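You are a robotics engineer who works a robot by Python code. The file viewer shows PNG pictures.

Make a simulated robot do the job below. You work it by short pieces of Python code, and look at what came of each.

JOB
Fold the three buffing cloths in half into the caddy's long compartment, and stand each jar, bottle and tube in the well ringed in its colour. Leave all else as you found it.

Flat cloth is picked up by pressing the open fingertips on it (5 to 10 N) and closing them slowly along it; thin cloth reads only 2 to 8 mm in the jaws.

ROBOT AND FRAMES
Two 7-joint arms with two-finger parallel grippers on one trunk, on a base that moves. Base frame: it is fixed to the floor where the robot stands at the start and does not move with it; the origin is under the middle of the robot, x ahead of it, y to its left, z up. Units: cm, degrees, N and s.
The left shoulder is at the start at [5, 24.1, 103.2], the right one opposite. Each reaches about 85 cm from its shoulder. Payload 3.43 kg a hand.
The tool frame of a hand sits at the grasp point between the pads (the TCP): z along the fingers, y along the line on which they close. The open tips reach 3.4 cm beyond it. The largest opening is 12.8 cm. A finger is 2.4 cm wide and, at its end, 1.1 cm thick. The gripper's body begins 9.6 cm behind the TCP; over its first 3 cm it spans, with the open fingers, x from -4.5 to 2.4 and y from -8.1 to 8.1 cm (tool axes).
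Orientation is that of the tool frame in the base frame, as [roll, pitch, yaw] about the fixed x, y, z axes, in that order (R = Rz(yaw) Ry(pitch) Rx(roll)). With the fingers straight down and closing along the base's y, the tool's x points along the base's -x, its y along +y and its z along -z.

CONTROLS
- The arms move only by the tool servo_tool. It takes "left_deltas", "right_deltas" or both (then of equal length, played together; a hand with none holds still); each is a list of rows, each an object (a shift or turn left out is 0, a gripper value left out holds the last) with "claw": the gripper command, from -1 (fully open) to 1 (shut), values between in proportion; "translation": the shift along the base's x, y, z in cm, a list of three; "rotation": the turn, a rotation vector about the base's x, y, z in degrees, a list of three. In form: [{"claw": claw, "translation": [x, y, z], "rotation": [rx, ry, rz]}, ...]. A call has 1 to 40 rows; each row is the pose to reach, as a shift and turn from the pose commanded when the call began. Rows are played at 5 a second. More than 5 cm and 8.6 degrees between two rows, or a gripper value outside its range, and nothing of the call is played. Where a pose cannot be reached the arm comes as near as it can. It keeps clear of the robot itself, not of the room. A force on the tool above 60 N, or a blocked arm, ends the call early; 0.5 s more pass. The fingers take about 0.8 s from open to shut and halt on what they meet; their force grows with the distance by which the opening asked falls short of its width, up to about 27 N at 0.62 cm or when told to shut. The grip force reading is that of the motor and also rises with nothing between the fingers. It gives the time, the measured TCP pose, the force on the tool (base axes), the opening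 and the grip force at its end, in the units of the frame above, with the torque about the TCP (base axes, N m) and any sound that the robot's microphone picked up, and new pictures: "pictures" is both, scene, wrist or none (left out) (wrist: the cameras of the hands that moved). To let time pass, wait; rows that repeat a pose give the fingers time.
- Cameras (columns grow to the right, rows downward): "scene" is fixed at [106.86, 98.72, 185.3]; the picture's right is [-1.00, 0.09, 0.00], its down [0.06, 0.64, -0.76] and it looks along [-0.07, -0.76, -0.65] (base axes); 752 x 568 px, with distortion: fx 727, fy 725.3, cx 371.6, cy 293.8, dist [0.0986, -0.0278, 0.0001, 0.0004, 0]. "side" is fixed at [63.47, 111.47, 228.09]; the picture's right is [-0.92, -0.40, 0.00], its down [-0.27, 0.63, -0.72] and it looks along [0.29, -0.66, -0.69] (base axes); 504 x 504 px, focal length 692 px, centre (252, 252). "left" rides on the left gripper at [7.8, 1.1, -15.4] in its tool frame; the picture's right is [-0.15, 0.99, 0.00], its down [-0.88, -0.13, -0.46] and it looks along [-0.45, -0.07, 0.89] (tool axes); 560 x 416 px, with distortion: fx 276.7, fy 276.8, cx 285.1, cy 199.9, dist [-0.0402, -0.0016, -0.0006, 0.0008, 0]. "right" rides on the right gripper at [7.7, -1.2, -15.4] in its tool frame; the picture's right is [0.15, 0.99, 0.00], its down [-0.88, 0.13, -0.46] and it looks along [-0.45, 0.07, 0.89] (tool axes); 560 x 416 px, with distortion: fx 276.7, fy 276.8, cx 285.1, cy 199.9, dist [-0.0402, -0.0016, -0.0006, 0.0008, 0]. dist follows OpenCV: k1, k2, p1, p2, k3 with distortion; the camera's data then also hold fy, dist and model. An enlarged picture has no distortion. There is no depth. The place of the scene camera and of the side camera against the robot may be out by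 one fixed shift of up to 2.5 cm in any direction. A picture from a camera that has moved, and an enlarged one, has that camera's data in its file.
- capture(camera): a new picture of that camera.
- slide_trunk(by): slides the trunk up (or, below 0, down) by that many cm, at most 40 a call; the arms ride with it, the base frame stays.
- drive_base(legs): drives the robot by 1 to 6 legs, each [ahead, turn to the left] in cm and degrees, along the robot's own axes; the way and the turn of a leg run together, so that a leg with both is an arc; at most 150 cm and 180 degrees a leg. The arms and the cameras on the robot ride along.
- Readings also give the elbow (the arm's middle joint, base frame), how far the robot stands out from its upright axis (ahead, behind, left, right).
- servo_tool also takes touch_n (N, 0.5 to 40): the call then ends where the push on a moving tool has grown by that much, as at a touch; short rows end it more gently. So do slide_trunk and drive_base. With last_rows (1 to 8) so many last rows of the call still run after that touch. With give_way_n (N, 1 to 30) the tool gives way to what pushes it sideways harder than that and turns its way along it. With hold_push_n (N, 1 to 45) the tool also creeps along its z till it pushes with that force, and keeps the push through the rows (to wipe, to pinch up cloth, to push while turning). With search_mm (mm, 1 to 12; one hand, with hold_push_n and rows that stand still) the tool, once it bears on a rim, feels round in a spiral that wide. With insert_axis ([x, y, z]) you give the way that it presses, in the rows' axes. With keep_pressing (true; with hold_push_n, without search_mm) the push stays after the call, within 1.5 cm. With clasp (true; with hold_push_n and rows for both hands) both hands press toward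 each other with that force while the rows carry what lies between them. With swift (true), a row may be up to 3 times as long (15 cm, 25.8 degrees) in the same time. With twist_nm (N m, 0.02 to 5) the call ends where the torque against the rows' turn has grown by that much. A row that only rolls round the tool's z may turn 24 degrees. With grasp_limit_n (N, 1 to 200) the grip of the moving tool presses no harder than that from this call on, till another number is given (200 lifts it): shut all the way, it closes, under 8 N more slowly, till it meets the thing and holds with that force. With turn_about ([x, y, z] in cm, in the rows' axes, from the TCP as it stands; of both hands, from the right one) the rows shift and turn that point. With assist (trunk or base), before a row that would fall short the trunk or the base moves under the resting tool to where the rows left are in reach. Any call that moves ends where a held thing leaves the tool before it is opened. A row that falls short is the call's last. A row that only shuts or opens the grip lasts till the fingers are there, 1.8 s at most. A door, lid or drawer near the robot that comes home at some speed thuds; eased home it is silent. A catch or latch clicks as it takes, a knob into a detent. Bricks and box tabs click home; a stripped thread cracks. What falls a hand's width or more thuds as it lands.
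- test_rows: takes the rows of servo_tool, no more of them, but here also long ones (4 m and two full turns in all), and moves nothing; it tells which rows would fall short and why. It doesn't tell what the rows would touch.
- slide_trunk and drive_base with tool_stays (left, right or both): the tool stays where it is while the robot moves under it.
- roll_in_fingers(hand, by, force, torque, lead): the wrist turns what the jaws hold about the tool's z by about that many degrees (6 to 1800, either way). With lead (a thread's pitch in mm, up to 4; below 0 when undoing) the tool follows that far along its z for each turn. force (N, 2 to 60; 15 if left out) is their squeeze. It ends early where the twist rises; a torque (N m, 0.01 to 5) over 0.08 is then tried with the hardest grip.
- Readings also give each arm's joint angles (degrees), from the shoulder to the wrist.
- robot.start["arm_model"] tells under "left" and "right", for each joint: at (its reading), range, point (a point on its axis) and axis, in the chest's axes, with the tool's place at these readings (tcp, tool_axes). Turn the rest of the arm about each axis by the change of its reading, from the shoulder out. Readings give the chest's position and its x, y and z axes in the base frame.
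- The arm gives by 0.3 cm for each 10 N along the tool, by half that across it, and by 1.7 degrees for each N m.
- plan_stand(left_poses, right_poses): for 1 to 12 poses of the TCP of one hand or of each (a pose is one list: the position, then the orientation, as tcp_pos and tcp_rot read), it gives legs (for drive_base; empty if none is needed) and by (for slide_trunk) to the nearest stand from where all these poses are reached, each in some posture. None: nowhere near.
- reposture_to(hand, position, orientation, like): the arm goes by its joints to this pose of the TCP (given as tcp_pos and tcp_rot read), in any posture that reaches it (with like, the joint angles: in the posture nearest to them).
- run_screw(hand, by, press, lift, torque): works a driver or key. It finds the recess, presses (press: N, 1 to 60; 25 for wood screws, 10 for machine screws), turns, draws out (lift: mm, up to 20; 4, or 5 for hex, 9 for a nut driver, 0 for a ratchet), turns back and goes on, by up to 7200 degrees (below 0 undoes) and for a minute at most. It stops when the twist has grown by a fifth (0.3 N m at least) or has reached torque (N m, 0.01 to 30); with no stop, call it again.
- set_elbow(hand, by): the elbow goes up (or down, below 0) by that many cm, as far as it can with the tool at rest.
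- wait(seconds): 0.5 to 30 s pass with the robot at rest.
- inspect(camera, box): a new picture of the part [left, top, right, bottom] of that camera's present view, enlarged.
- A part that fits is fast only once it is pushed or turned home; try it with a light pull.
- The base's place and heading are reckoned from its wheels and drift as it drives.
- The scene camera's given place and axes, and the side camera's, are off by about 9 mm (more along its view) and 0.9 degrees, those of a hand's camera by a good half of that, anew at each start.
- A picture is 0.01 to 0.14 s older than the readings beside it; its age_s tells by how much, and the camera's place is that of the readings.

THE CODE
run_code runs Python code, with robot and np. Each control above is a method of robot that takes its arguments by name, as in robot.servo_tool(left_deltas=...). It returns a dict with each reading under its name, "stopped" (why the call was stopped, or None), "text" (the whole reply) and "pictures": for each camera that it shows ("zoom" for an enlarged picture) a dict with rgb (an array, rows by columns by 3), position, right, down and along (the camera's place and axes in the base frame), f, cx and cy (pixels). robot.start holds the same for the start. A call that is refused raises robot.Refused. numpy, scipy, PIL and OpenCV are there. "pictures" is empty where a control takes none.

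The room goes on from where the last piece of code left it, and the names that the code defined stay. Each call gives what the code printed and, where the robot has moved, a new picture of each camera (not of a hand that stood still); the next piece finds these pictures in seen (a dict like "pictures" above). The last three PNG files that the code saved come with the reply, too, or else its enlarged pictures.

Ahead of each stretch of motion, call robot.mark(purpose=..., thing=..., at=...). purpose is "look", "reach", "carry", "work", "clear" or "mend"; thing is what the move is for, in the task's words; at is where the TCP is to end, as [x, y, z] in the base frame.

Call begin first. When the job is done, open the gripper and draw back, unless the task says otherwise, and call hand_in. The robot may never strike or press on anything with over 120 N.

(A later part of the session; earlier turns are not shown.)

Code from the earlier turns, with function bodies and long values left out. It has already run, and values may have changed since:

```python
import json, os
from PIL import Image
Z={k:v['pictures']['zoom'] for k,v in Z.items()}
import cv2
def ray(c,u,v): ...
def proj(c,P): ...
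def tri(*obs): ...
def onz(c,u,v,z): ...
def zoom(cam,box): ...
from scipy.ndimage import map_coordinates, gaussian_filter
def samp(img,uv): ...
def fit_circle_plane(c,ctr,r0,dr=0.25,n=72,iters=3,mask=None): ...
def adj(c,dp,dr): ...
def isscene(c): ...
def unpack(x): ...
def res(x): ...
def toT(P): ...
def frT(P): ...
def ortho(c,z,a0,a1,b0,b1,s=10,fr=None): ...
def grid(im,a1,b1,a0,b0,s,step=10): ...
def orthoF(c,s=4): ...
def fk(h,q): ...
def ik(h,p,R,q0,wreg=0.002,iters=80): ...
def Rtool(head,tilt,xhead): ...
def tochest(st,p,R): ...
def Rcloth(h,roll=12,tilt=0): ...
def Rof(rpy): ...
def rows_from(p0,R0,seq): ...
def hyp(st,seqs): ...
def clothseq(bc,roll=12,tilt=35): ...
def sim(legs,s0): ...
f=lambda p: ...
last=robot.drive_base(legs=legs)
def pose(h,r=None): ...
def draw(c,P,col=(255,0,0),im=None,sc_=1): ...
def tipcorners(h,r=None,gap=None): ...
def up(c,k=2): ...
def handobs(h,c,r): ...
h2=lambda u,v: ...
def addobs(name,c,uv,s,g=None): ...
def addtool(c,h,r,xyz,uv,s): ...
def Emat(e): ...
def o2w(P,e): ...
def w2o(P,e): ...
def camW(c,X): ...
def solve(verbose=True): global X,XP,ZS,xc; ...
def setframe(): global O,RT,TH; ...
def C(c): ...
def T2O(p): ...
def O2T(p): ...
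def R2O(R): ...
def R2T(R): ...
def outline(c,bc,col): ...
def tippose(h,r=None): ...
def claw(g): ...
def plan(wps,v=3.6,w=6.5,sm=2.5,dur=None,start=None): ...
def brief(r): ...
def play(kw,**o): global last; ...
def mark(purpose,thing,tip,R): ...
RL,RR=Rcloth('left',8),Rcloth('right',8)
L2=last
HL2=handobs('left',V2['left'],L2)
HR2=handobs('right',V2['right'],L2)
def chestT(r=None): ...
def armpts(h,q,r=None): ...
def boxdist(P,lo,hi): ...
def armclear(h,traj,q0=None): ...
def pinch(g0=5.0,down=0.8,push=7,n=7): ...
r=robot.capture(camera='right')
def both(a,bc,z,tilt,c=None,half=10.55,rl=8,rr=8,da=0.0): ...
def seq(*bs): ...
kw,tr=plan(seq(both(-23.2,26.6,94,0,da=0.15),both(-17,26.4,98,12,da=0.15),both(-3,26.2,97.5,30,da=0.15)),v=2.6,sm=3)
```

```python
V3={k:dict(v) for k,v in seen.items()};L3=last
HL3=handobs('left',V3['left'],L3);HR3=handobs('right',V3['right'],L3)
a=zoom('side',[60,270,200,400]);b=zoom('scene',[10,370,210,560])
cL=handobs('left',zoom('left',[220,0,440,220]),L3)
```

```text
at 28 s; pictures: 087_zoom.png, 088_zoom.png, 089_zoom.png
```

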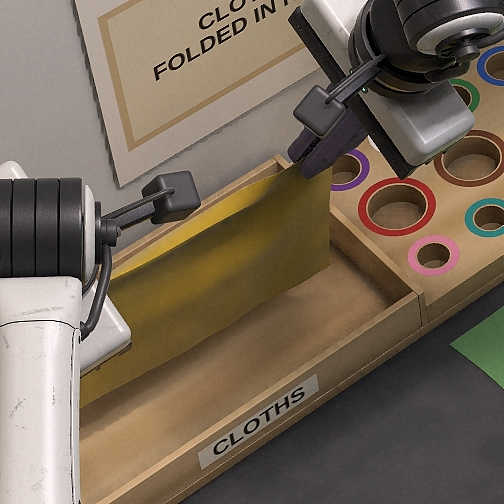

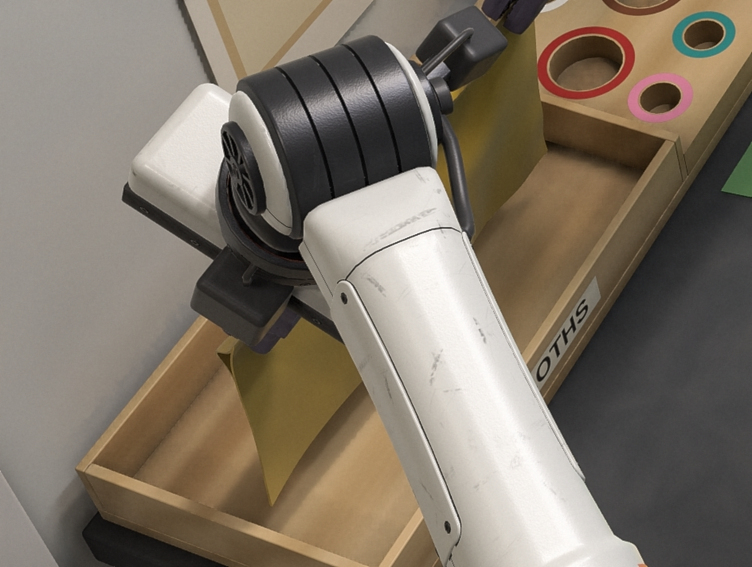

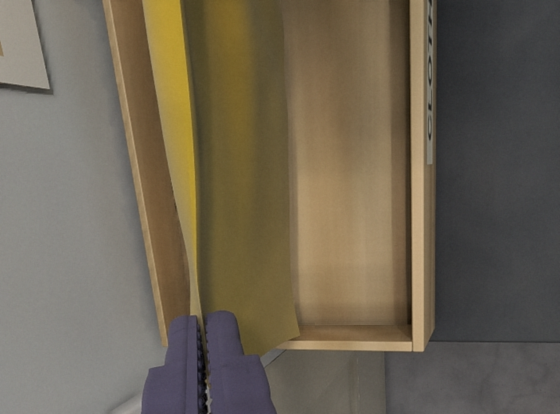

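```python
def triT(*obs):
    p,e=tri(*[(C(c),u,v) for c,u,v in obs]);return toT(p),round(float(e),2)
def onT(c,u,v,z): return toT(onz(C(c),u,v,z))
print('low left',triT((b,272,508),(cL,300,336)))
print('low right',triT((b,546,152),(a,329,264)),triT((b,546,152),(a,329,264),(HR3,230,147)))
print('floor corner near-right',triT((b,632,178),(a,393,303)))
print('rim',onT(b,90,463,84.6),onT(a,416,293,84.6),onT(a,279,157,84.6),onT(cL,412,341,84.6),onT(b,672,139,84.6))
print('floor back right',triT((Z['z2'],95,420),(Z['s2'],33,281)))
print('floor back-left',triT((b,130,473),(Z['sleft'],111,240)))
```

```text
low left (array([-2.36, 39.93, 85.93]), 0.02)
low right (array([-2.24, 14.99, 84.52]), 0.06) (array([-2.14, 14.84, 84.3 ]), 0.11)
floor corner near-right (array([-5.32, 11.93, 80.04]), 0.18)
rim [ 8.58 40.45 84.6 ] [-8.65 11.93 84.6 ] [ 8.8  11.58 84.6 ] [-8.44 40.58 84.6 ] [-8.67 11.74 84.6 ]
floor back right (array([ 8.18, 12.29, 81.19]), 0.08)
floor back-left (array([ 3.97, 41.51, 85.6 ]), 1.49)
at 28 s; pictures: none, as the robot has not moved
```

```python
def lift_r(b,dz):
    t,R,c=b['right'];b['right']=([t[0],t[1],t[2]+dz],R,c);return b
kw,tr=plan(seq(lift_r(both(3.5,25.9,96,30),0.6),lift_r(both(6.2,25.8,94.0,30),0.7),lift_r(both(6.0,25.8,93.3,30),0.7),lift_r(both(2.8,25.9,91.6,29),0.5),lift_r(both(-1.6,26,88.3,25),0.3),both(-4.2,26.1,85,22),both(-5.4,26.1,82.9,18)),v=2.0,sm=2,dur=[0,2,2,0,0,0,2])
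print(len(kw['left_deltas']),robot.test_rows(**kw)['text'],min(o[0] for o in armclear('right',tr['right'])))
print(np.array([t[0] for t in tr['right']]))
```

```text
19 every row is in reach 5.351384658965336
[[-2.61 15.66 97.44]
 [-1.24 15.59 97.25]
 [ 0.63 15.49 97.  ]
 [ 2.45 15.4  96.7 ]
 [ 4.03 15.33 96.13]
 [ 5.3  15.28 95.32]
 [ 6.   15.26 94.66]
 [ 6.05 15.25 94.25]
 [ 5.38 15.27 93.68]
 [ 4.01 15.31 92.81]
 [ 2.41 15.36 91.74]
 [ 0.85 15.39 90.55]
 [-0.66 15.43 89.31]
 [-2.02 15.47 87.93]
 [-3.2  15.51 86.39]
 [-4.15 15.54 85.  ]
 [-4.84 15.55 83.89]
 [-5.25 15.55 83.16]
 [-5.4  15.55 82.9 ]]
at 28 s; pictures: scene, side
```

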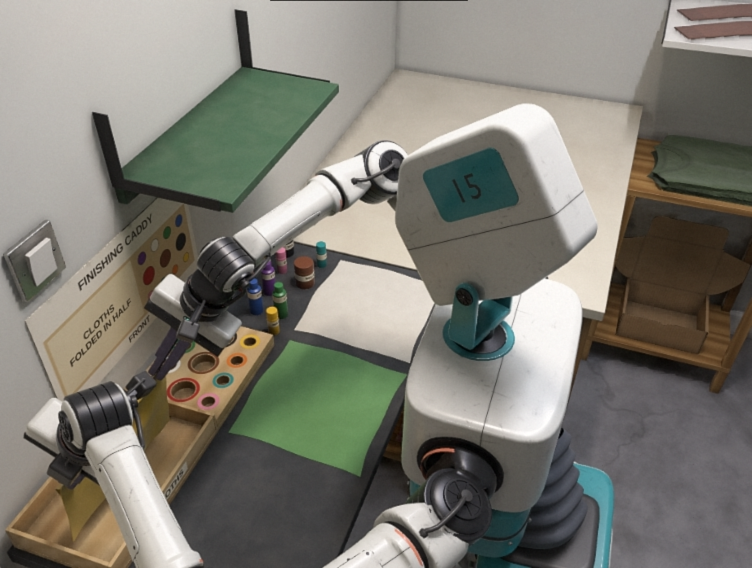

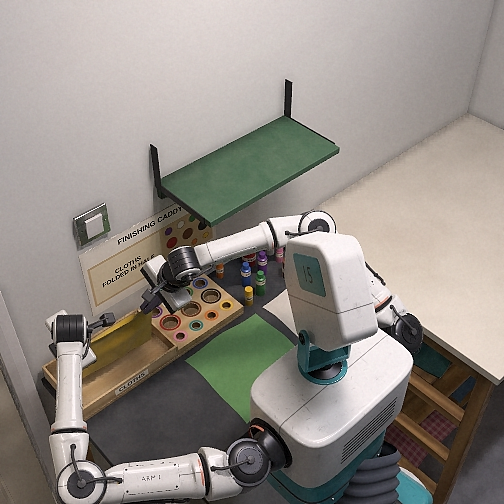

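```python
def layseq(tilt=38,rr=4,rl=11,bc=25.8,zf=0.0,dzr=0.7,aback=6.0,zc=93.3,afin=-5.4):
    k=dict(rl=rl,rr=rr)
    return [lift_r(both(aback-3,bc+0.1,zc+2.4+zf,tilt,**k),dzr),lift_r(both(aback+0.1,bc,zc+0.7+zf,tilt,**k),dzr),lift_r(both(aback,bc,zc+zf,tilt,**k),dzr),lift_r(both(aback-3.2,bc+0.1,zc-1.7+zf,tilt-3,**k),dzr*0.7),lift_r(both(-1.6,bc+0.2,88.3+zf,tilt-11,**k),dzr*0.4),both(afin+1.2,bc+0.3,85+zf,22,**k),both(afin,bc+0.3,82.9+zf,18,**k)]
for tilt,rr in ((30,8),(36,8),(40,8),(36,4),(40,4),(36,0),(42,2)):
    kw,tr=plan(seq(*layseq(tilt,rr,15-rr)),v=2.0,sm=2,dur=[0,2,2,0,0,0,2])
    o=armclear('right',tr['right']);i=np.argmin([x[0] for x in o])
    print(tilt,rr,len(kw['left_deltas']),robot.test_rows(**kw)['text'][:90],o[i])
```

```text
30 8 18 every row is in reach (np.float64(5.391593184755823), array([-26.37, -11.8 , 117.01]), np.float64(0.015371569954538854))
36 8 18 every row is in reach (np.float64(6.486261092910473), array([-26.91, -13.03, 118.61]), np.float64(0.010367929915531988))
40 8 18 every row is in reach (np.float64(7.477599954919576), array([-27.41, -13.37, 119.57]), np.float64(0.008716640187895265))
36 4 18 every row is in reach (np.float64(7.672390202646159), array([-27.31, -11.  , 118.24]), np.float64(0.010974690831428182))
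40 4 18 every row is in reach (np.float64(8.547041049671659), array([-27.77, -11.43, 119.24]), np.float64(0.0089780965318673))
36 0 18 every row is in reach (np.float64(9.010058864715793), array([-27.75,  -8.88, 117.56]), np.float64(0.012569949713201176))
42 2 18 every row is in reach (np.float64(9.549995735163469), array([-28.22, -10.54, 119.44]), np.float64(0.008674926488920527))
at 28 s; pictures: scene, side
```

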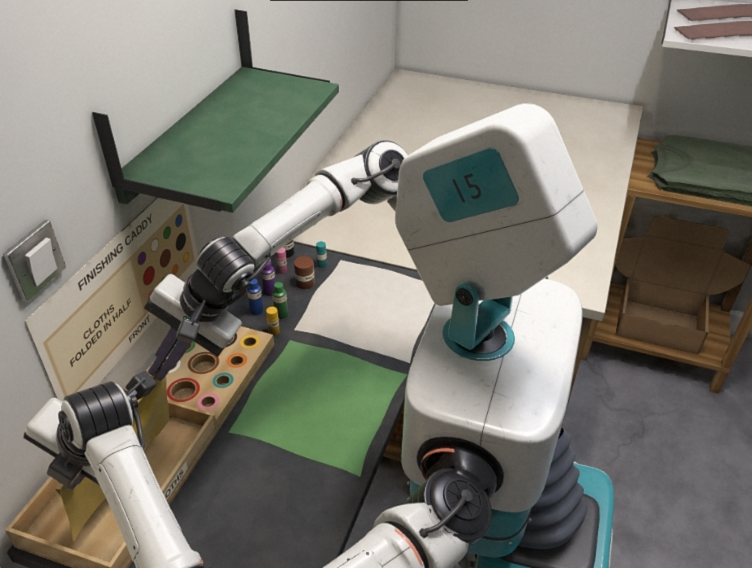

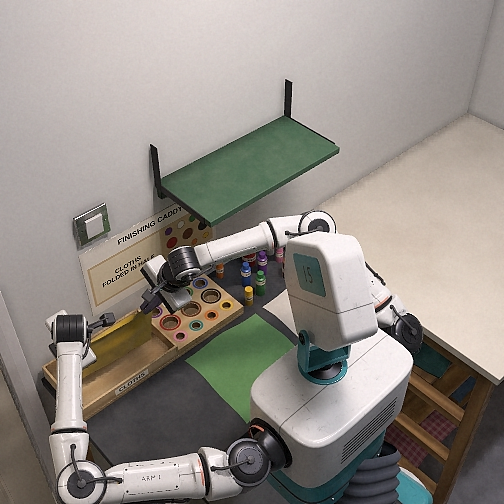

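```python
kw,tr=plan(seq(*layseq(38,4,11)),v=2.0,sm=2,dur=[0,2,2,0,0,0,2])
print(robot.test_rows(**kw)['text'])
play(kw)
```

```text
every row is in reach
t 33.1 stopped None {"left joints allow a turn about the tool's z of": [110.0, -230.0], "right joints allow a turn about the tool's z of": [110.0, -160.0]}
  left tip [-5.36 36.6  82.82] z [ 0.31 -0.19 -0.93] gap 0.24 grip 27.2 F [ 1.53 -2.16  1.6 ] elbow [-39.95  56.05 105.22] [98.0, 65.8, -91.7, 98.9, -85.8, 73.8, -59.5]
  right tip [-5.43 15.49 82.96] z [ 0.31  0.07 -0.95] gap 0.24 grip 26.6 F [-0.26  2.74 -0.5 ] elbow [-25.82 -12.76 116.53] [117.7, -9.0, -117.6, 71.6, -69.3, 62.6, -15.3]
  chest [-58.43   4.13 103.27] [78.63, 28.31, -23.3]
at 33 s; pictures: scene, right, left, side
```

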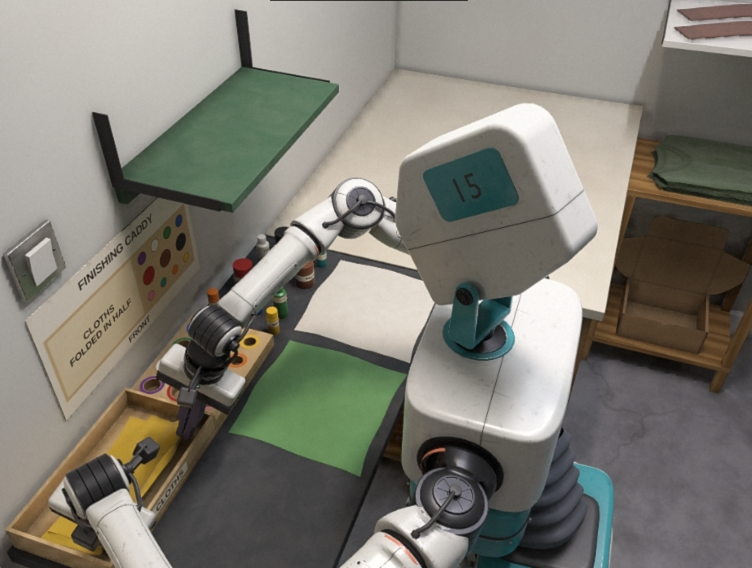

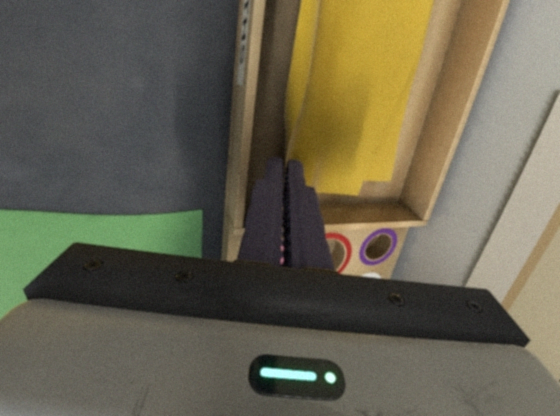

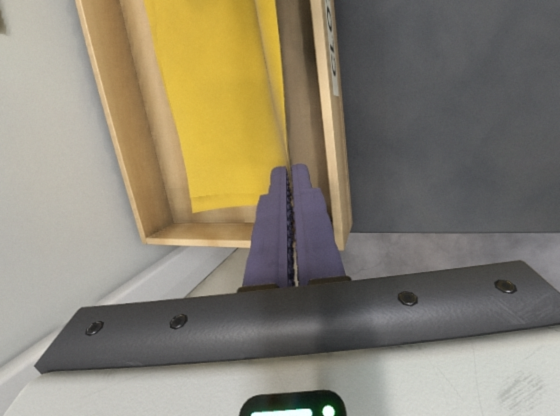

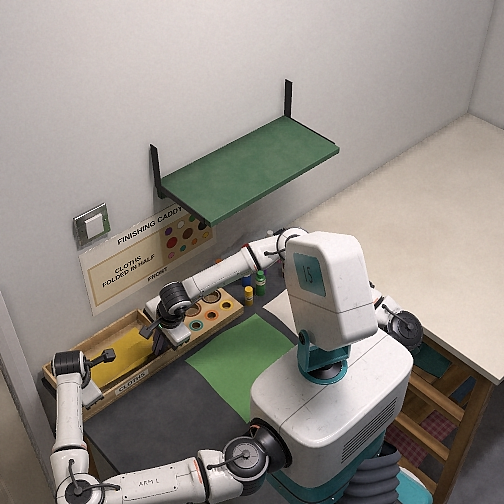

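```python
V4={k:dict(v) for k,v in seen.items()};L4=last
HL4=handobs('left',V4['left'],L4);HR4=handobs('right',V4['right'],L4)
a=zoom('side',[75,300,185,410]);b=zoom('scene',[90,385,220,485])
cR=handobs('right',zoom('right',[240,0,480,240]),L4);cL=handobs('left',zoom('left',[120,0,360,250]),L4)
def ortT(c,z,a0,a1,b0,b1,s=20,step=5): return grid(ortho(C(c),z,a0,a1,b0,b1,s),a1,b1,a0,b0,s,step)
Image.fromarray(np.vstack([ortT(cL,81,-10,10,10,43),ortT(cR,81,-10,10,10,43)])).save('o1.png')
Image.fromarray(a['rgb']).save('o2.png');Image.fromarray(b['rgb']).save('o3.png')
```

```text
at 33 s; pictures: o1.png, o2.png, o3.png
```

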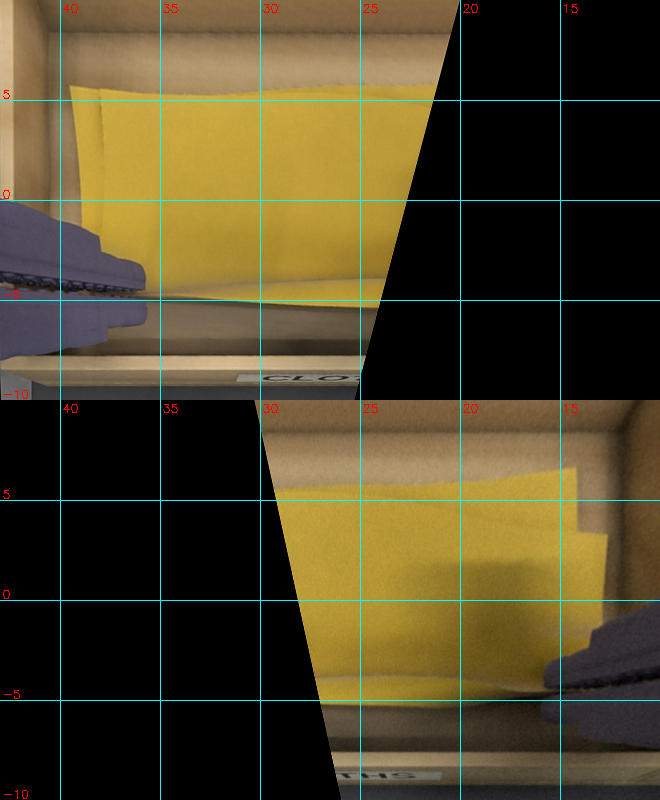

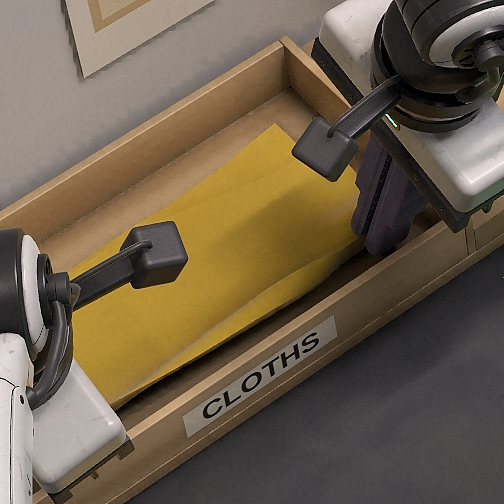

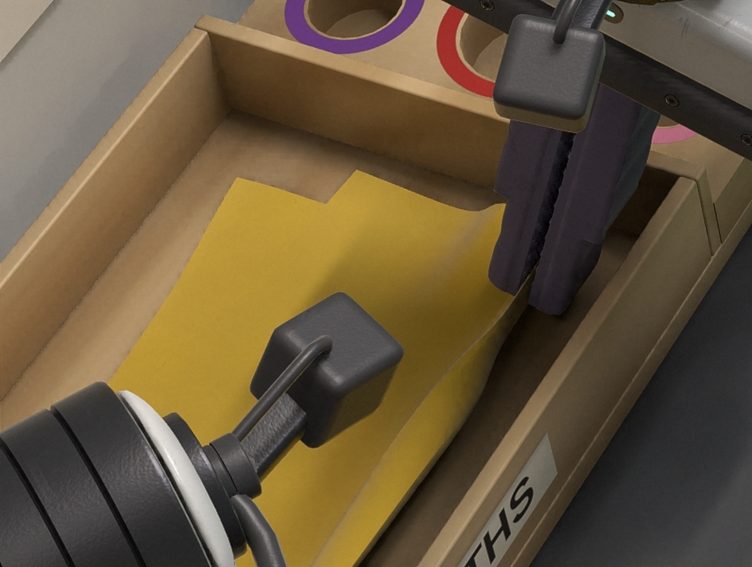

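```python
import glob
print(sorted(os.listdir('.'))[-60:])
# the pinch pictures: same hand poses as L2 but 0.8 cm lower
def shifted(c,r,tp,rot):
    d=dict(c);R0=c['tR'];R1=Rof(rot);M=R1@R0.T
    d['position']=np.array(tp)+M@(c['position']-c['tp'])
    for k in('right','down','along'): d[k]=M@c[k]
    d['tp']=np.array(tp);d['tR']=R1;return d
pr=shifted(HR2,L2,[115.68,24.65,83.69],[179.6,-8.0,65.7]);pl=shifted(HL2,L2,[124.83,44.36,83.71],[-179.8,-7.6,-114.6])
print('right near',onT(pr,126,167,80),'was',onT(HR2,114,164,80),'far',onT(pr,396,215,80),'was',onT(HR2,421,212,80))
print('left near',onT(pl,441,197,80),'was',onT(HL2,461,188,80),'far',onT(pl,161,220,80),'was',onT(HL2,147,221,80))
g=zoom('scene',[225,335,415,480])
im=ortho(C(g),80,-39,-8,-16,13,30).astype(float)
gr=im[...,1];gr=gaussian_filter(gr,3);m=np.median(gr)
Image.fromarray(np.clip((gr-m)*14+128,0,255).astype(np.uint8)).save('o1.png')
```

```text
['.link', '.mark', '.new', '.shown', 'now.json', 'o1.png', 'o2.png', 'o3.png', 'pics', 'printed.txt']
right near [-34.97  14.9   80.  ] was [-36.57  14.62  80.  ] far [-13.64  13.86  80.  ] was [-11.32  14.    80.  ]
left near [-34.24  39.93  80.  ] was [-36.17  39.77  80.  ] far [-12.47  38.89  80.  ] was [-10.85  39.19  80.  ]
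at 33 s; pictures: o1.png
```

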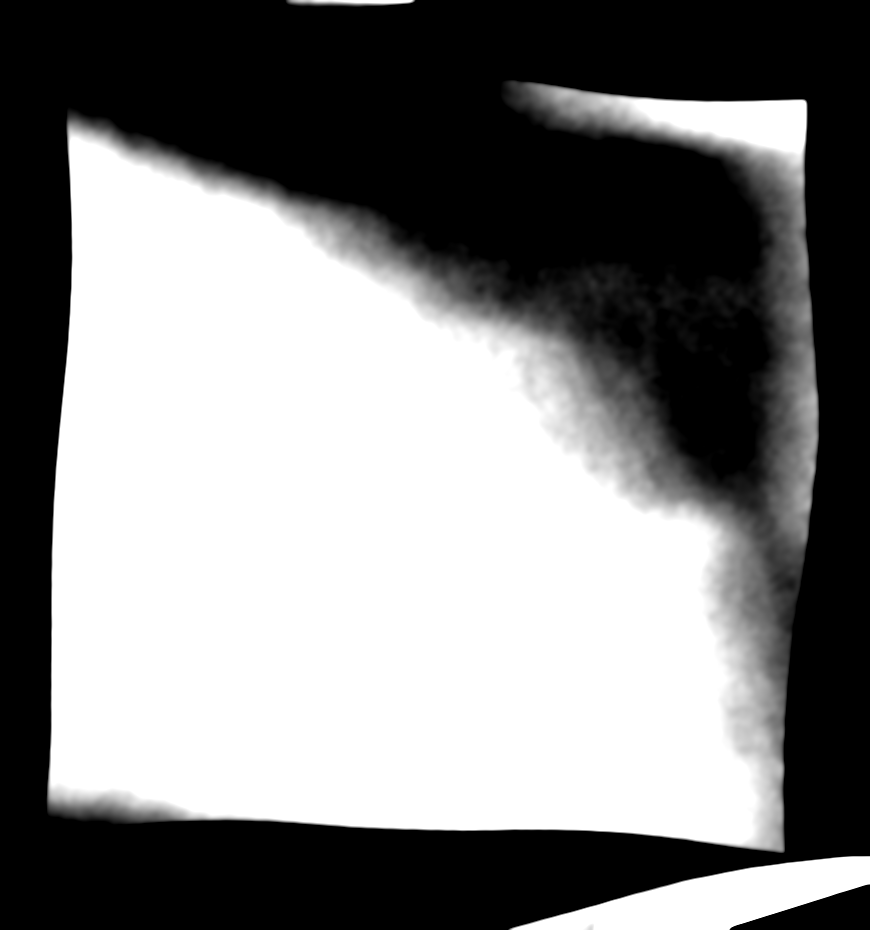

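```python
s_=30
im=ortho(C(g),80,-39,-8,-16,13,s_).astype(float)
m=gaussian_filter(im[...,1]-0.5*(im[...,0]+im[...,2]),1.0)
def edge(prof):
    d=np.abs(np.gradient(prof));j=d.argmax();w=d[max(j-5,0):j+6]**2;return (w*np.arange(max(j-5,0),max(j-5,0)+len(w))).sum()/w.sum()
ys=np.arange(110,815);Le=np.array([edge(m[y,20:120])+20 for y in ys]);Re=np.array([edge(m[y,750:860])+750 for y in ys])
xs=np.arange(75,780);Te=np.array([edge(m[40:130,x])+40 for x in xs]);Be=np.array([edge(m[780:880,x])+780 for x in xs])
W_=np.full((800,1000,3),255,np.uint8)
for i,(t,e,off) in enumerate(((ys,Le,-8),(ys,Re,-8),(xs,Te,13),(xs,Be,13))):
    d=gaussian_filter(e,5,order=1);c=off-t/s_
    for k in range(len(t)-1): cv2.line(W_,(int(t[k]*1.1),int(100+200*i-d[k]*600)),(int(t[k+1]*1.1),int(100+200*i-d[k+1]*600)),(200,0,0),1)
    for v in range(-40,14,2):
        x=int((off-v)*s_*1.1)
        if 0<x<1000: cv2.line(W_,(x,200*i+20),(x,200*i+180),(200,200,200),1);cv2.putText(W_,str(v),(x,200*i+195),0,0.4,(0,0,0),1)
Image.fromarray(W_).save('o1.png')
```

```text
at 33 s; pictures: o1.png
```

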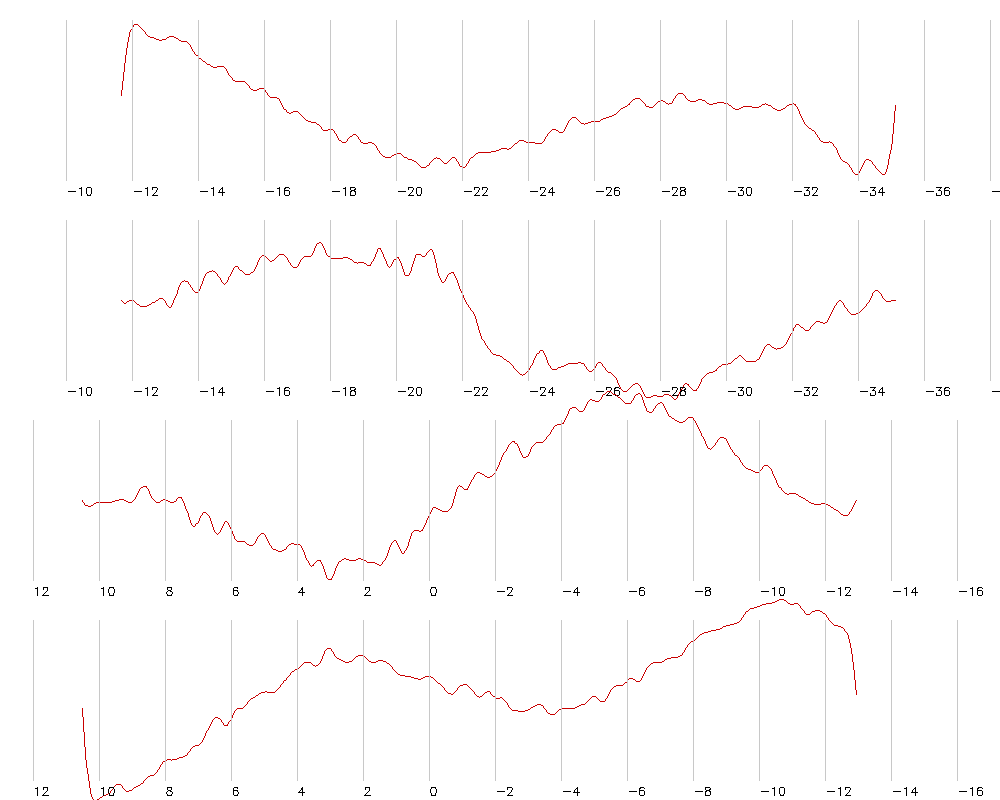

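```python
t0,R0=tippose('right');Rd=Rcloth('right',6,27)
mark('mend','yellow buffing cloth',[2.4,15.0,81.6],Rd)
kw,tr=plan({'right':[(t0,R0,claw(1.4)),(t0,R0,None),(t0-2.8*R0[:,2],R0,None),([-1,15.2,86],Rd,None),([1.9,15.0,83.2],Rd,claw(0.3))]},v=2.2,sm=1.5,dur=[1,2,0,0,0])
print(len(kw['right_deltas']),robot.test_rows(**kw)['text'],min(o[0] for o in armclear('right',tr['right'])),[round(r['claw'],2) for r in kw['right_deltas']])
for r in kw['right_deltas'][:3]: r['claw']=claw(1.4)
for r in kw['right_deltas'][-3:]: r['claw']=claw(0.3)
play(kw)
b=zoom('scene',[90,385,220,485]);a=zoom('side',[75,300,185,410])
```

```text
10 every row is in reach 10.32216983733684 [0.93, 0.8, 0.78, 0.78, 0.78, 0.78, 0.79, 0.84, 0.92, 0.95]
t 35.9 stopped None {"right joints allow a turn about the tool's z of": [140.0, -150.0]}
  left tip [-5.37 36.63 82.84] z [ 0.3  -0.19 -0.93] gap 0.24 grip 26.7 F [ 0.79 -1.51  1.4 ] elbow [-39.95  56.05 105.22] [98.1, 65.8, -91.7, 98.9, -85.9, 73.9, -59.4]
  right tip [ 1.94 14.95 83.17] z [ 0.45  0.1  -0.89] gap 0.3 grip 0.0 F [-0.01  0.98  0.1 ] elbow [-25.15 -12.79 114.93] [114.6, -9.2, -120.8, 65.1, -76.6, 56.4, -17.6]
  chest [-58.42   4.14 103.27] [78.63, 28.31, -23.3]
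at 36 s; pictures: scene, right, side, 110_zoom.png, 111_zoom.png
```

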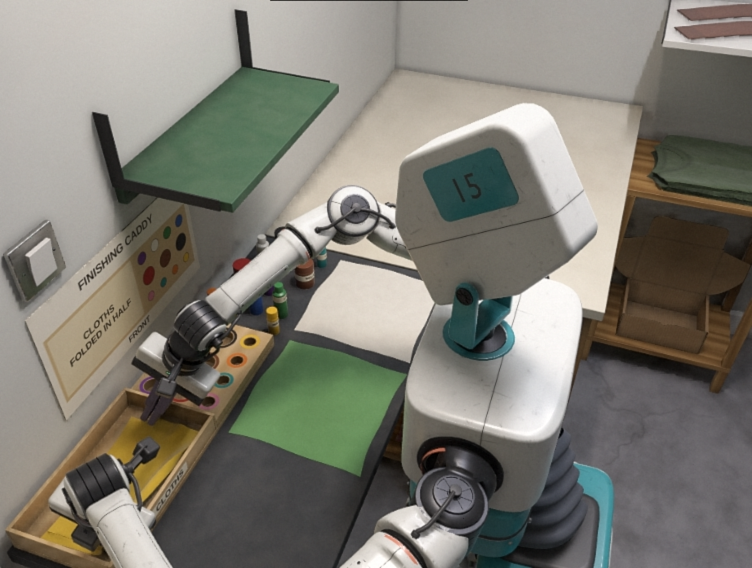

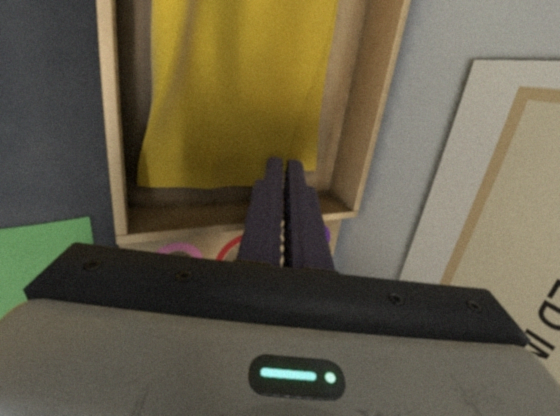

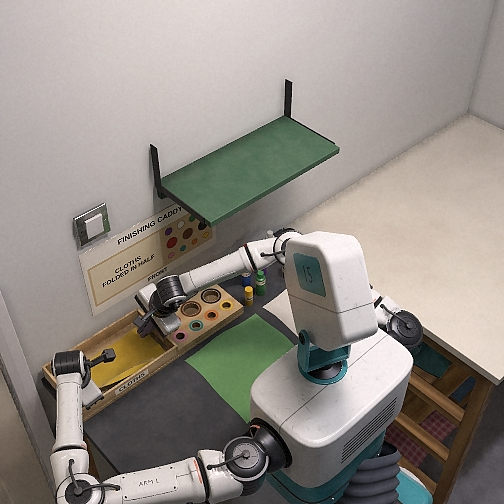

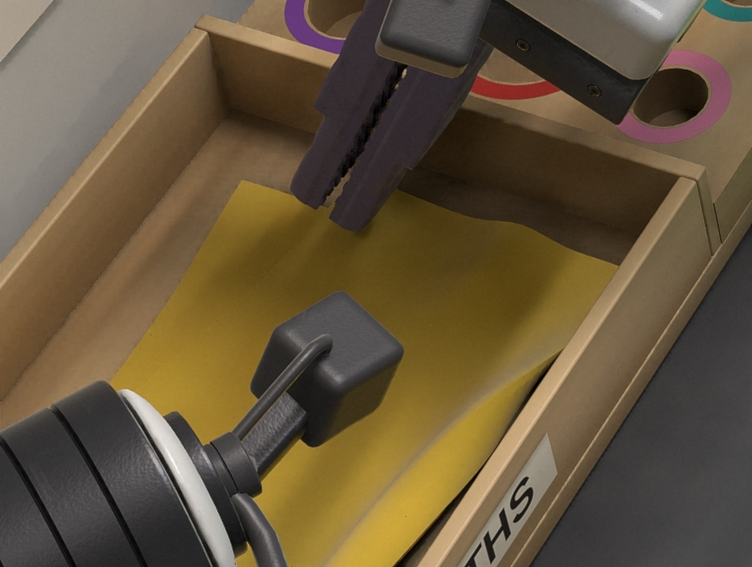

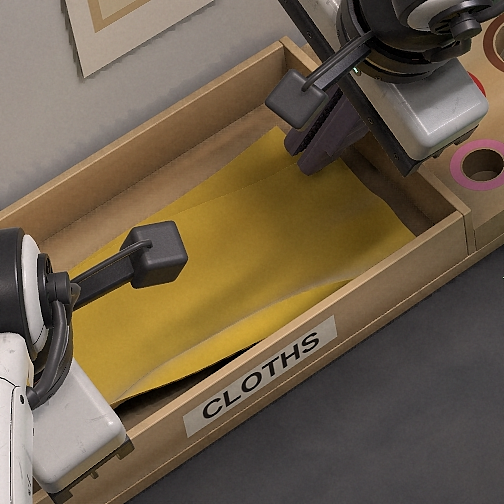

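```python
def dT(v): return [float(x) for x in R2O(np.array(v,float))]
t0,R0=tippose('right');zt=R0[:,2]
rows=[{'translation':dT(zt*0.7)},{'translation':dT(zt*1.2)}]+[{'translation':dT(zt*1.2)}]*4+[{'translation':dT(zt*1.2+np.array([1.8,0.7,0])*k/4)} for k in range(1,5)]
mark('mend','yellow buffing cloth',[6,16.2,81.6],Rd)
play({'right_deltas':rows},hold_push_n=4)
b=zoom('scene',[90,385,220,485]);a=zoom('side',[75,300,185,410])
```

```text
t 38.4 stopped None {"right joints allow a turn about the tool's z of": [150.0, -150.0]}
  left tip [-5.39 36.61 82.88] z [ 0.31 -0.19 -0.93] gap 0.24 grip 27.4 F [ 0.39 -0.37 -0.1 ] elbow [-39.95  56.05 105.22] [98.1, 65.8, -91.7, 98.9, -85.9, 73.9, -59.4]
  right tip [ 4.22 15.77 82.18] z [ 0.45  0.1  -0.89] gap 0.3 grip 0.0 F [-0.75  0.21 -0.9 ] elbow [-24.69 -11.15 112.63] [110.1, -12.2, -120.6, 55.6, -76.1, 57.3, -23.1]
  chest [-58.44   4.13 103.27] [78.63, 28.3, -23.3]
at 38 s; pictures: scene, right, side, 114_zoom.png, 115_zoom.png
```

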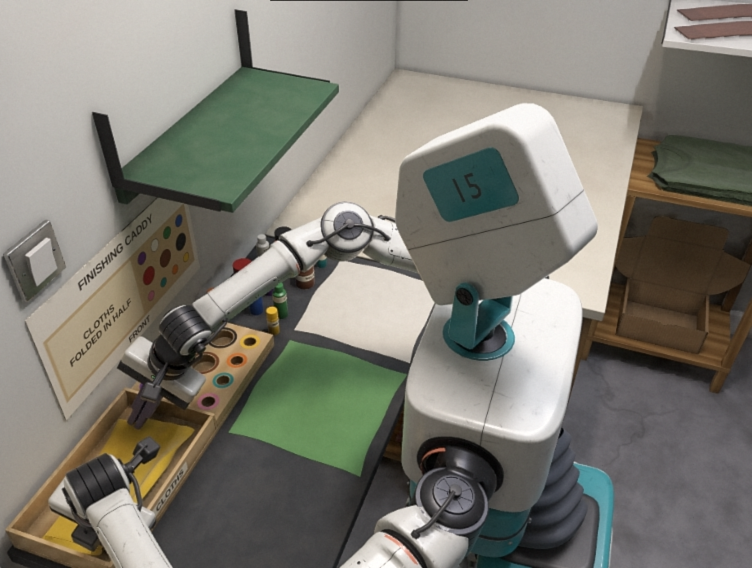

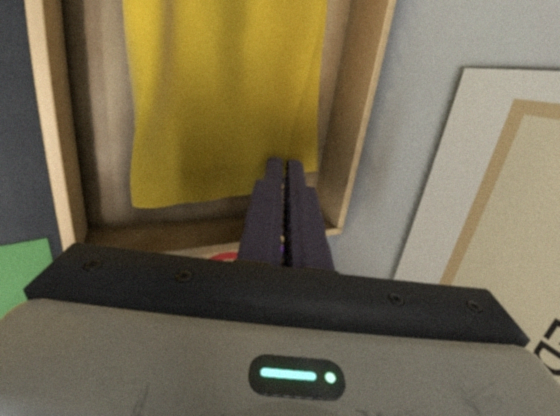

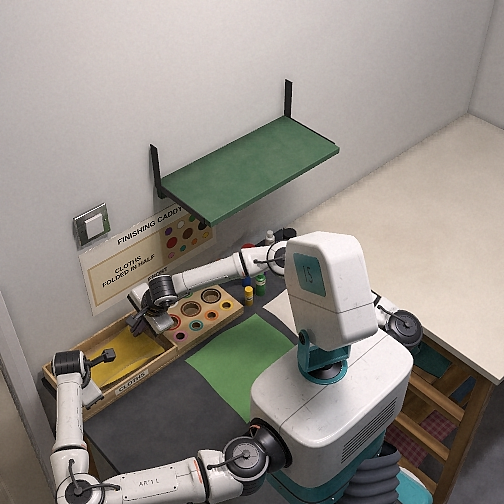

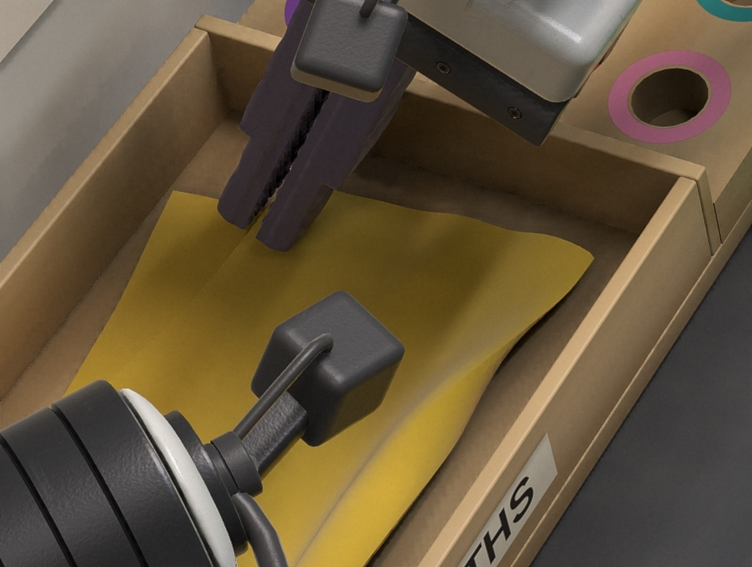

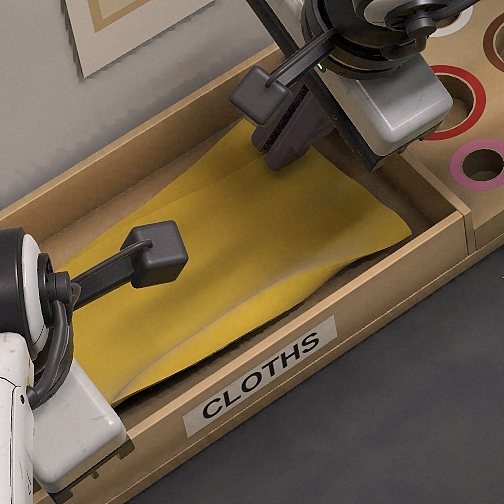

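```python
V5={k:dict(v) for k,v in seen.items()};L5=last
cR=handobs('right',zoom('right',[110,0,380,260]),L5);cL=handobs('left',zoom('left',[120,0,360,250]),L5)
def enh(im,k=3.0):
    f=im.astype(float);return np.clip(f+k*(gaussian_filter(f,(1.2,1.2,0))-gaussian_filter(f,(7,7,0))),0,255).astype(np.uint8)
def ortE(c,z,a0=-10,a1=10,b0=10,b1=43,s=24): return grid(enh(ortho(C(c),z,a0,a1,b0,b1,s)),a1,b1,a0,b0,s,5)
Image.fromarray(np.vstack([np.hstack([ortE(cL,81.5),ortE(cR,81.5)]),np.hstack([ortE(a,81.5),ortE(b,81.5)])])).save('o1.png')
```

```text
at 38 s; pictures: o1.png
```

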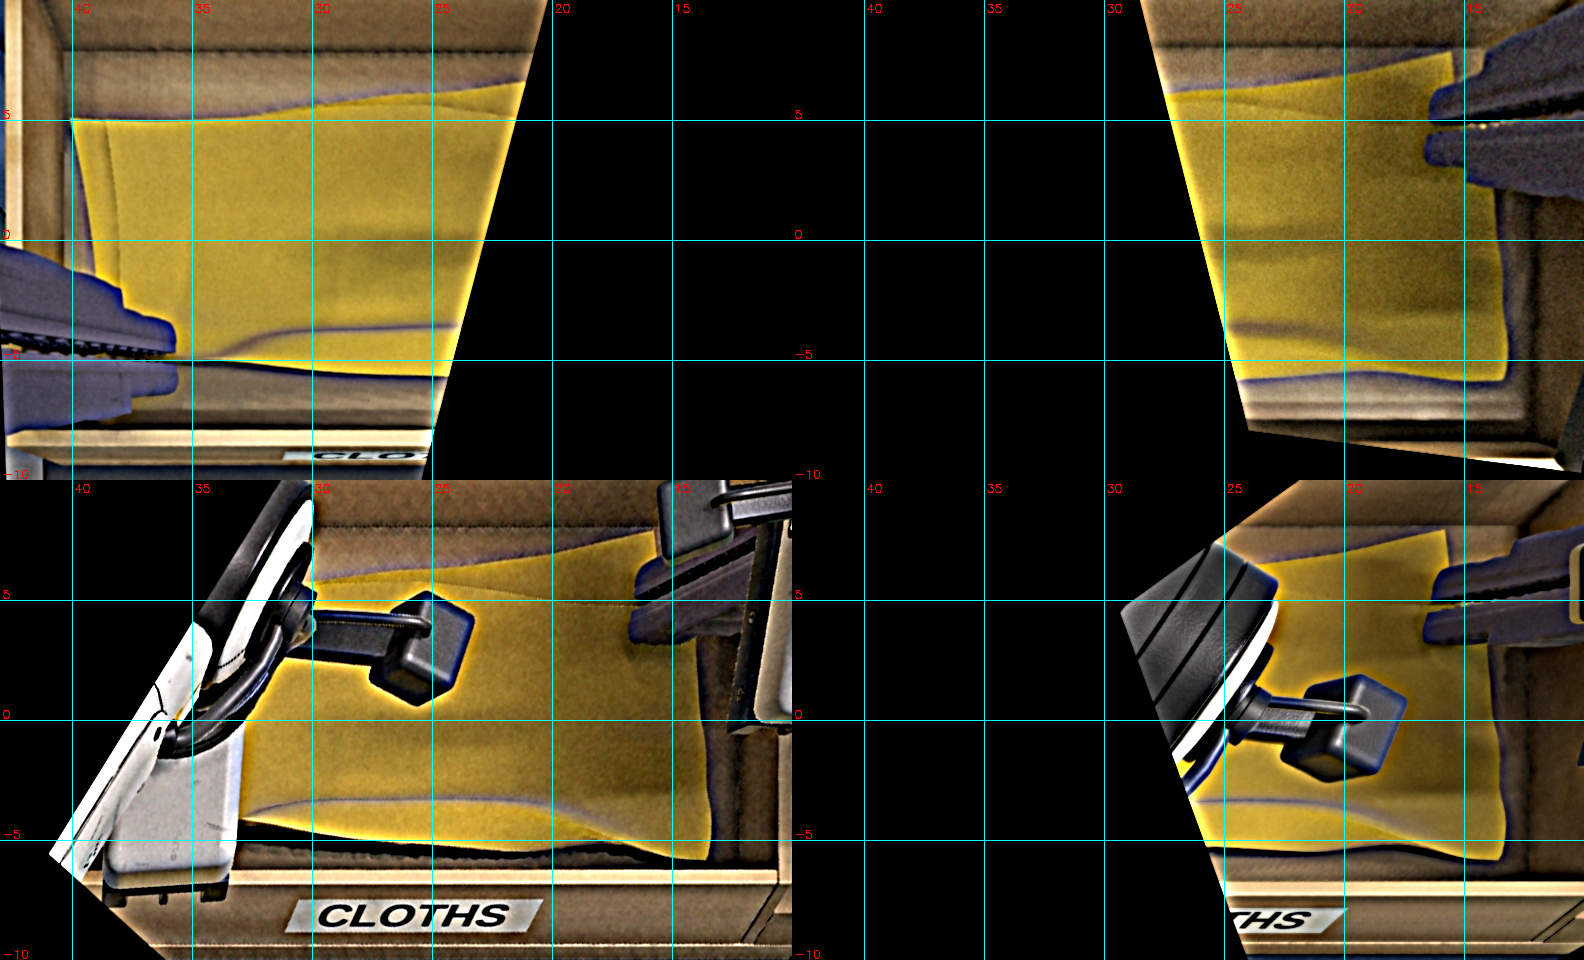

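```python
Re=Rcloth('right',0,30)
t0,R0=tippose('right')
kw,tr=plan({'right':[(t0+[-0.1,0,1.0],R0,None),([3.55,13.7,83.1],Re,None),([3.8,13.7,82.5],Re,None)]},v=1.2,sm=1.5)
print(len(kw['right_deltas']),robot.test_rows(**kw)['text'])
kw2,tr2=plan({'right':[([3.55,13.7,83.1],Re,None),([4.1,13.7,81.9],Re,None),([7.0,14.2,81.9],Re,None)]},v=1.2,sm=1.5)
t=robot.test_rows(**kw2)['text'];print(t,min(o[0] for o in armclear('right',tr2['right'])))
if t.startswith('every'):
    mark('mend','yellow buffing cloth',[7.0,14.2,81.9],Re)
    play(kw)
    b=zoom('scene',[90,385,220,485]);cR=handobs('right',zoom('right',[200,80,380,260]),last)
```

```text
5 every row is in reach
every row is in reach 11.582357252515243
t 39.6 stopped None {"right joints allow a turn about the tool's z of": [190.0, -150.0]}
  left tip [-5.38 36.65 82.85] z [ 0.31 -0.19 -0.93] gap 0.24 grip 26.6 F [-0.18 -0.08 -0.2 ] elbow [-39.95  56.05 105.22] [98.1, 65.8, -91.7, 98.9, -85.8, 74.0, -59.4]
  right tip [ 3.8  13.72 82.47] z [ 0.5   0.   -0.87] gap 0.3 grip 0.2 F [ 0.07  0.58 -0.1 ] elbow [-24.87 -11.23 113.33] [111.6, -12.0, -120.5, 60.1, -82.7, 61.4, -16.4]
  chest [-58.43   4.15 103.23] [78.63, 28.3, -23.3]
at 40 s; pictures: scene, right, side, 122_zoom.png, 123_zoom.png
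```

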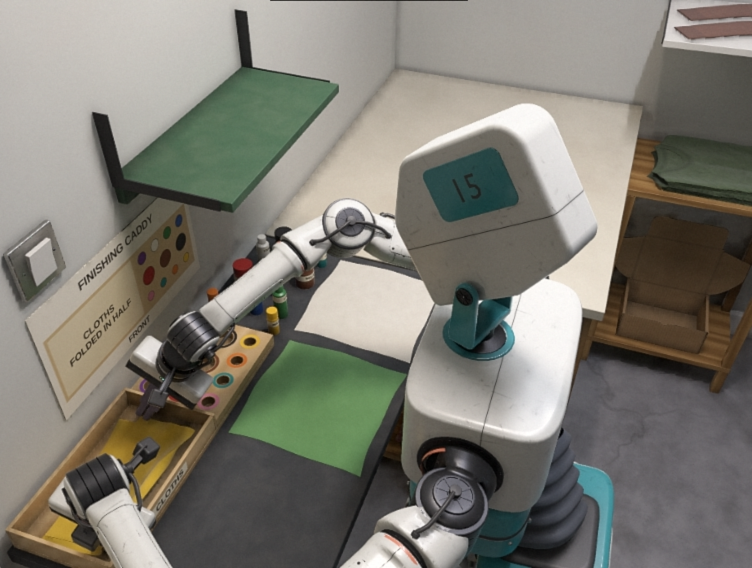

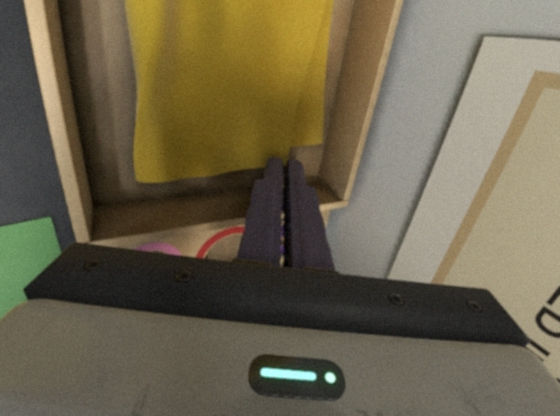

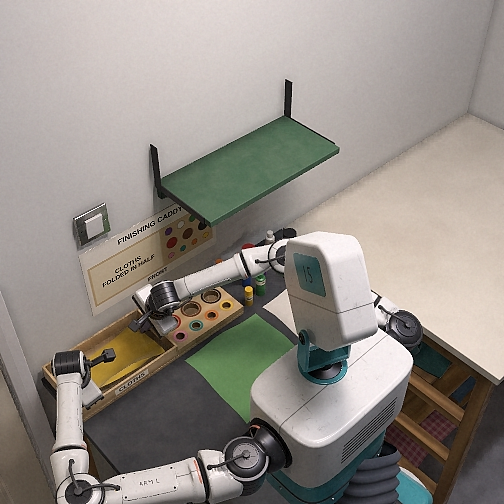

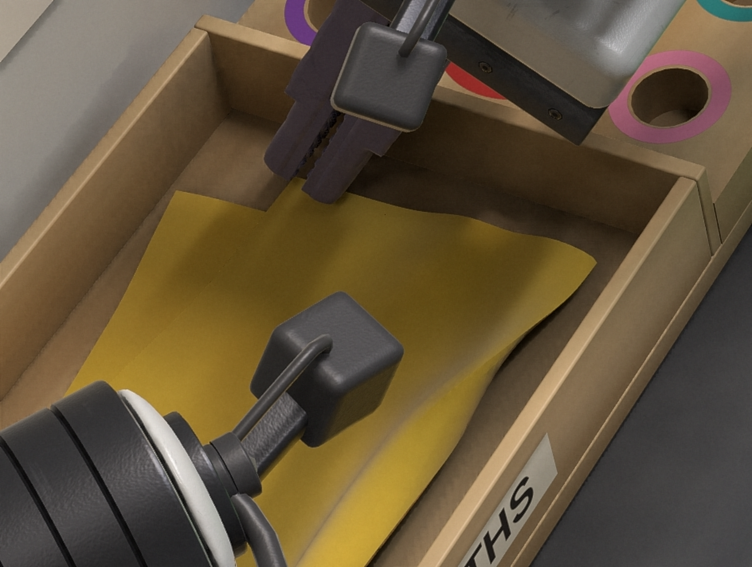

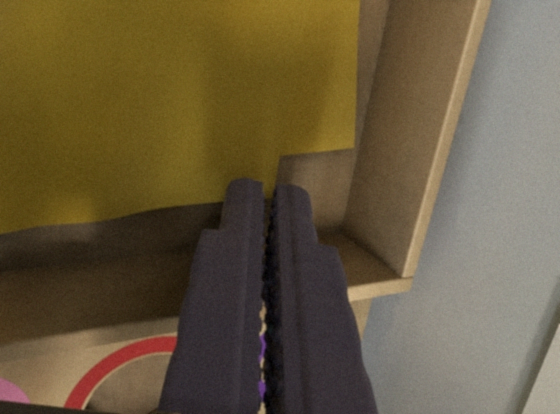

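```python
t0,R0=tippose('right');zt=R0[:,2];d0=np.array([0.15,0.05,-0.55])
rows=[{'translation':dT(d0)}]*4+[{'translation':dT(d0+np.array([1.5,0.3,0])*k/4)} for k in range(1,5)]
play({'right_deltas':rows},hold_push_n=4)
b=zoom('scene',[90,385,220,485]);a=zoom('side',[75,300,185,410])
```

```text
t 41.6 stopped None {"right joints allow a turn about the tool's z of": [180.0, -150.0]}
  left tip [-5.39 36.63 82.89] z [ 0.31 -0.19 -0.93] gap 0.24 grip 27.3 F [ 0.25 -0.55  0.2 ] elbow [-39.95  56.05 105.22] [98.1, 65.8, -91.7, 98.9, -85.8, 74.0, -59.4]
  right tip [ 5.39 14.09 82.08] z [ 0.5   0.   -0.87] gap 0.27 grip 0.1 F [-1.71  0.87  2.3 ] elbow [-24.79 -10.21 111.83] [108.8, -14.0, -120.3, 53.3, -82.1, 61.8, -20.7]
  chest [-58.45   4.13 103.23] [78.63, 28.3, -23.3]
at 42 s; pictures: scene, right, side, 126_zoom.png, 127_zoom.png
```

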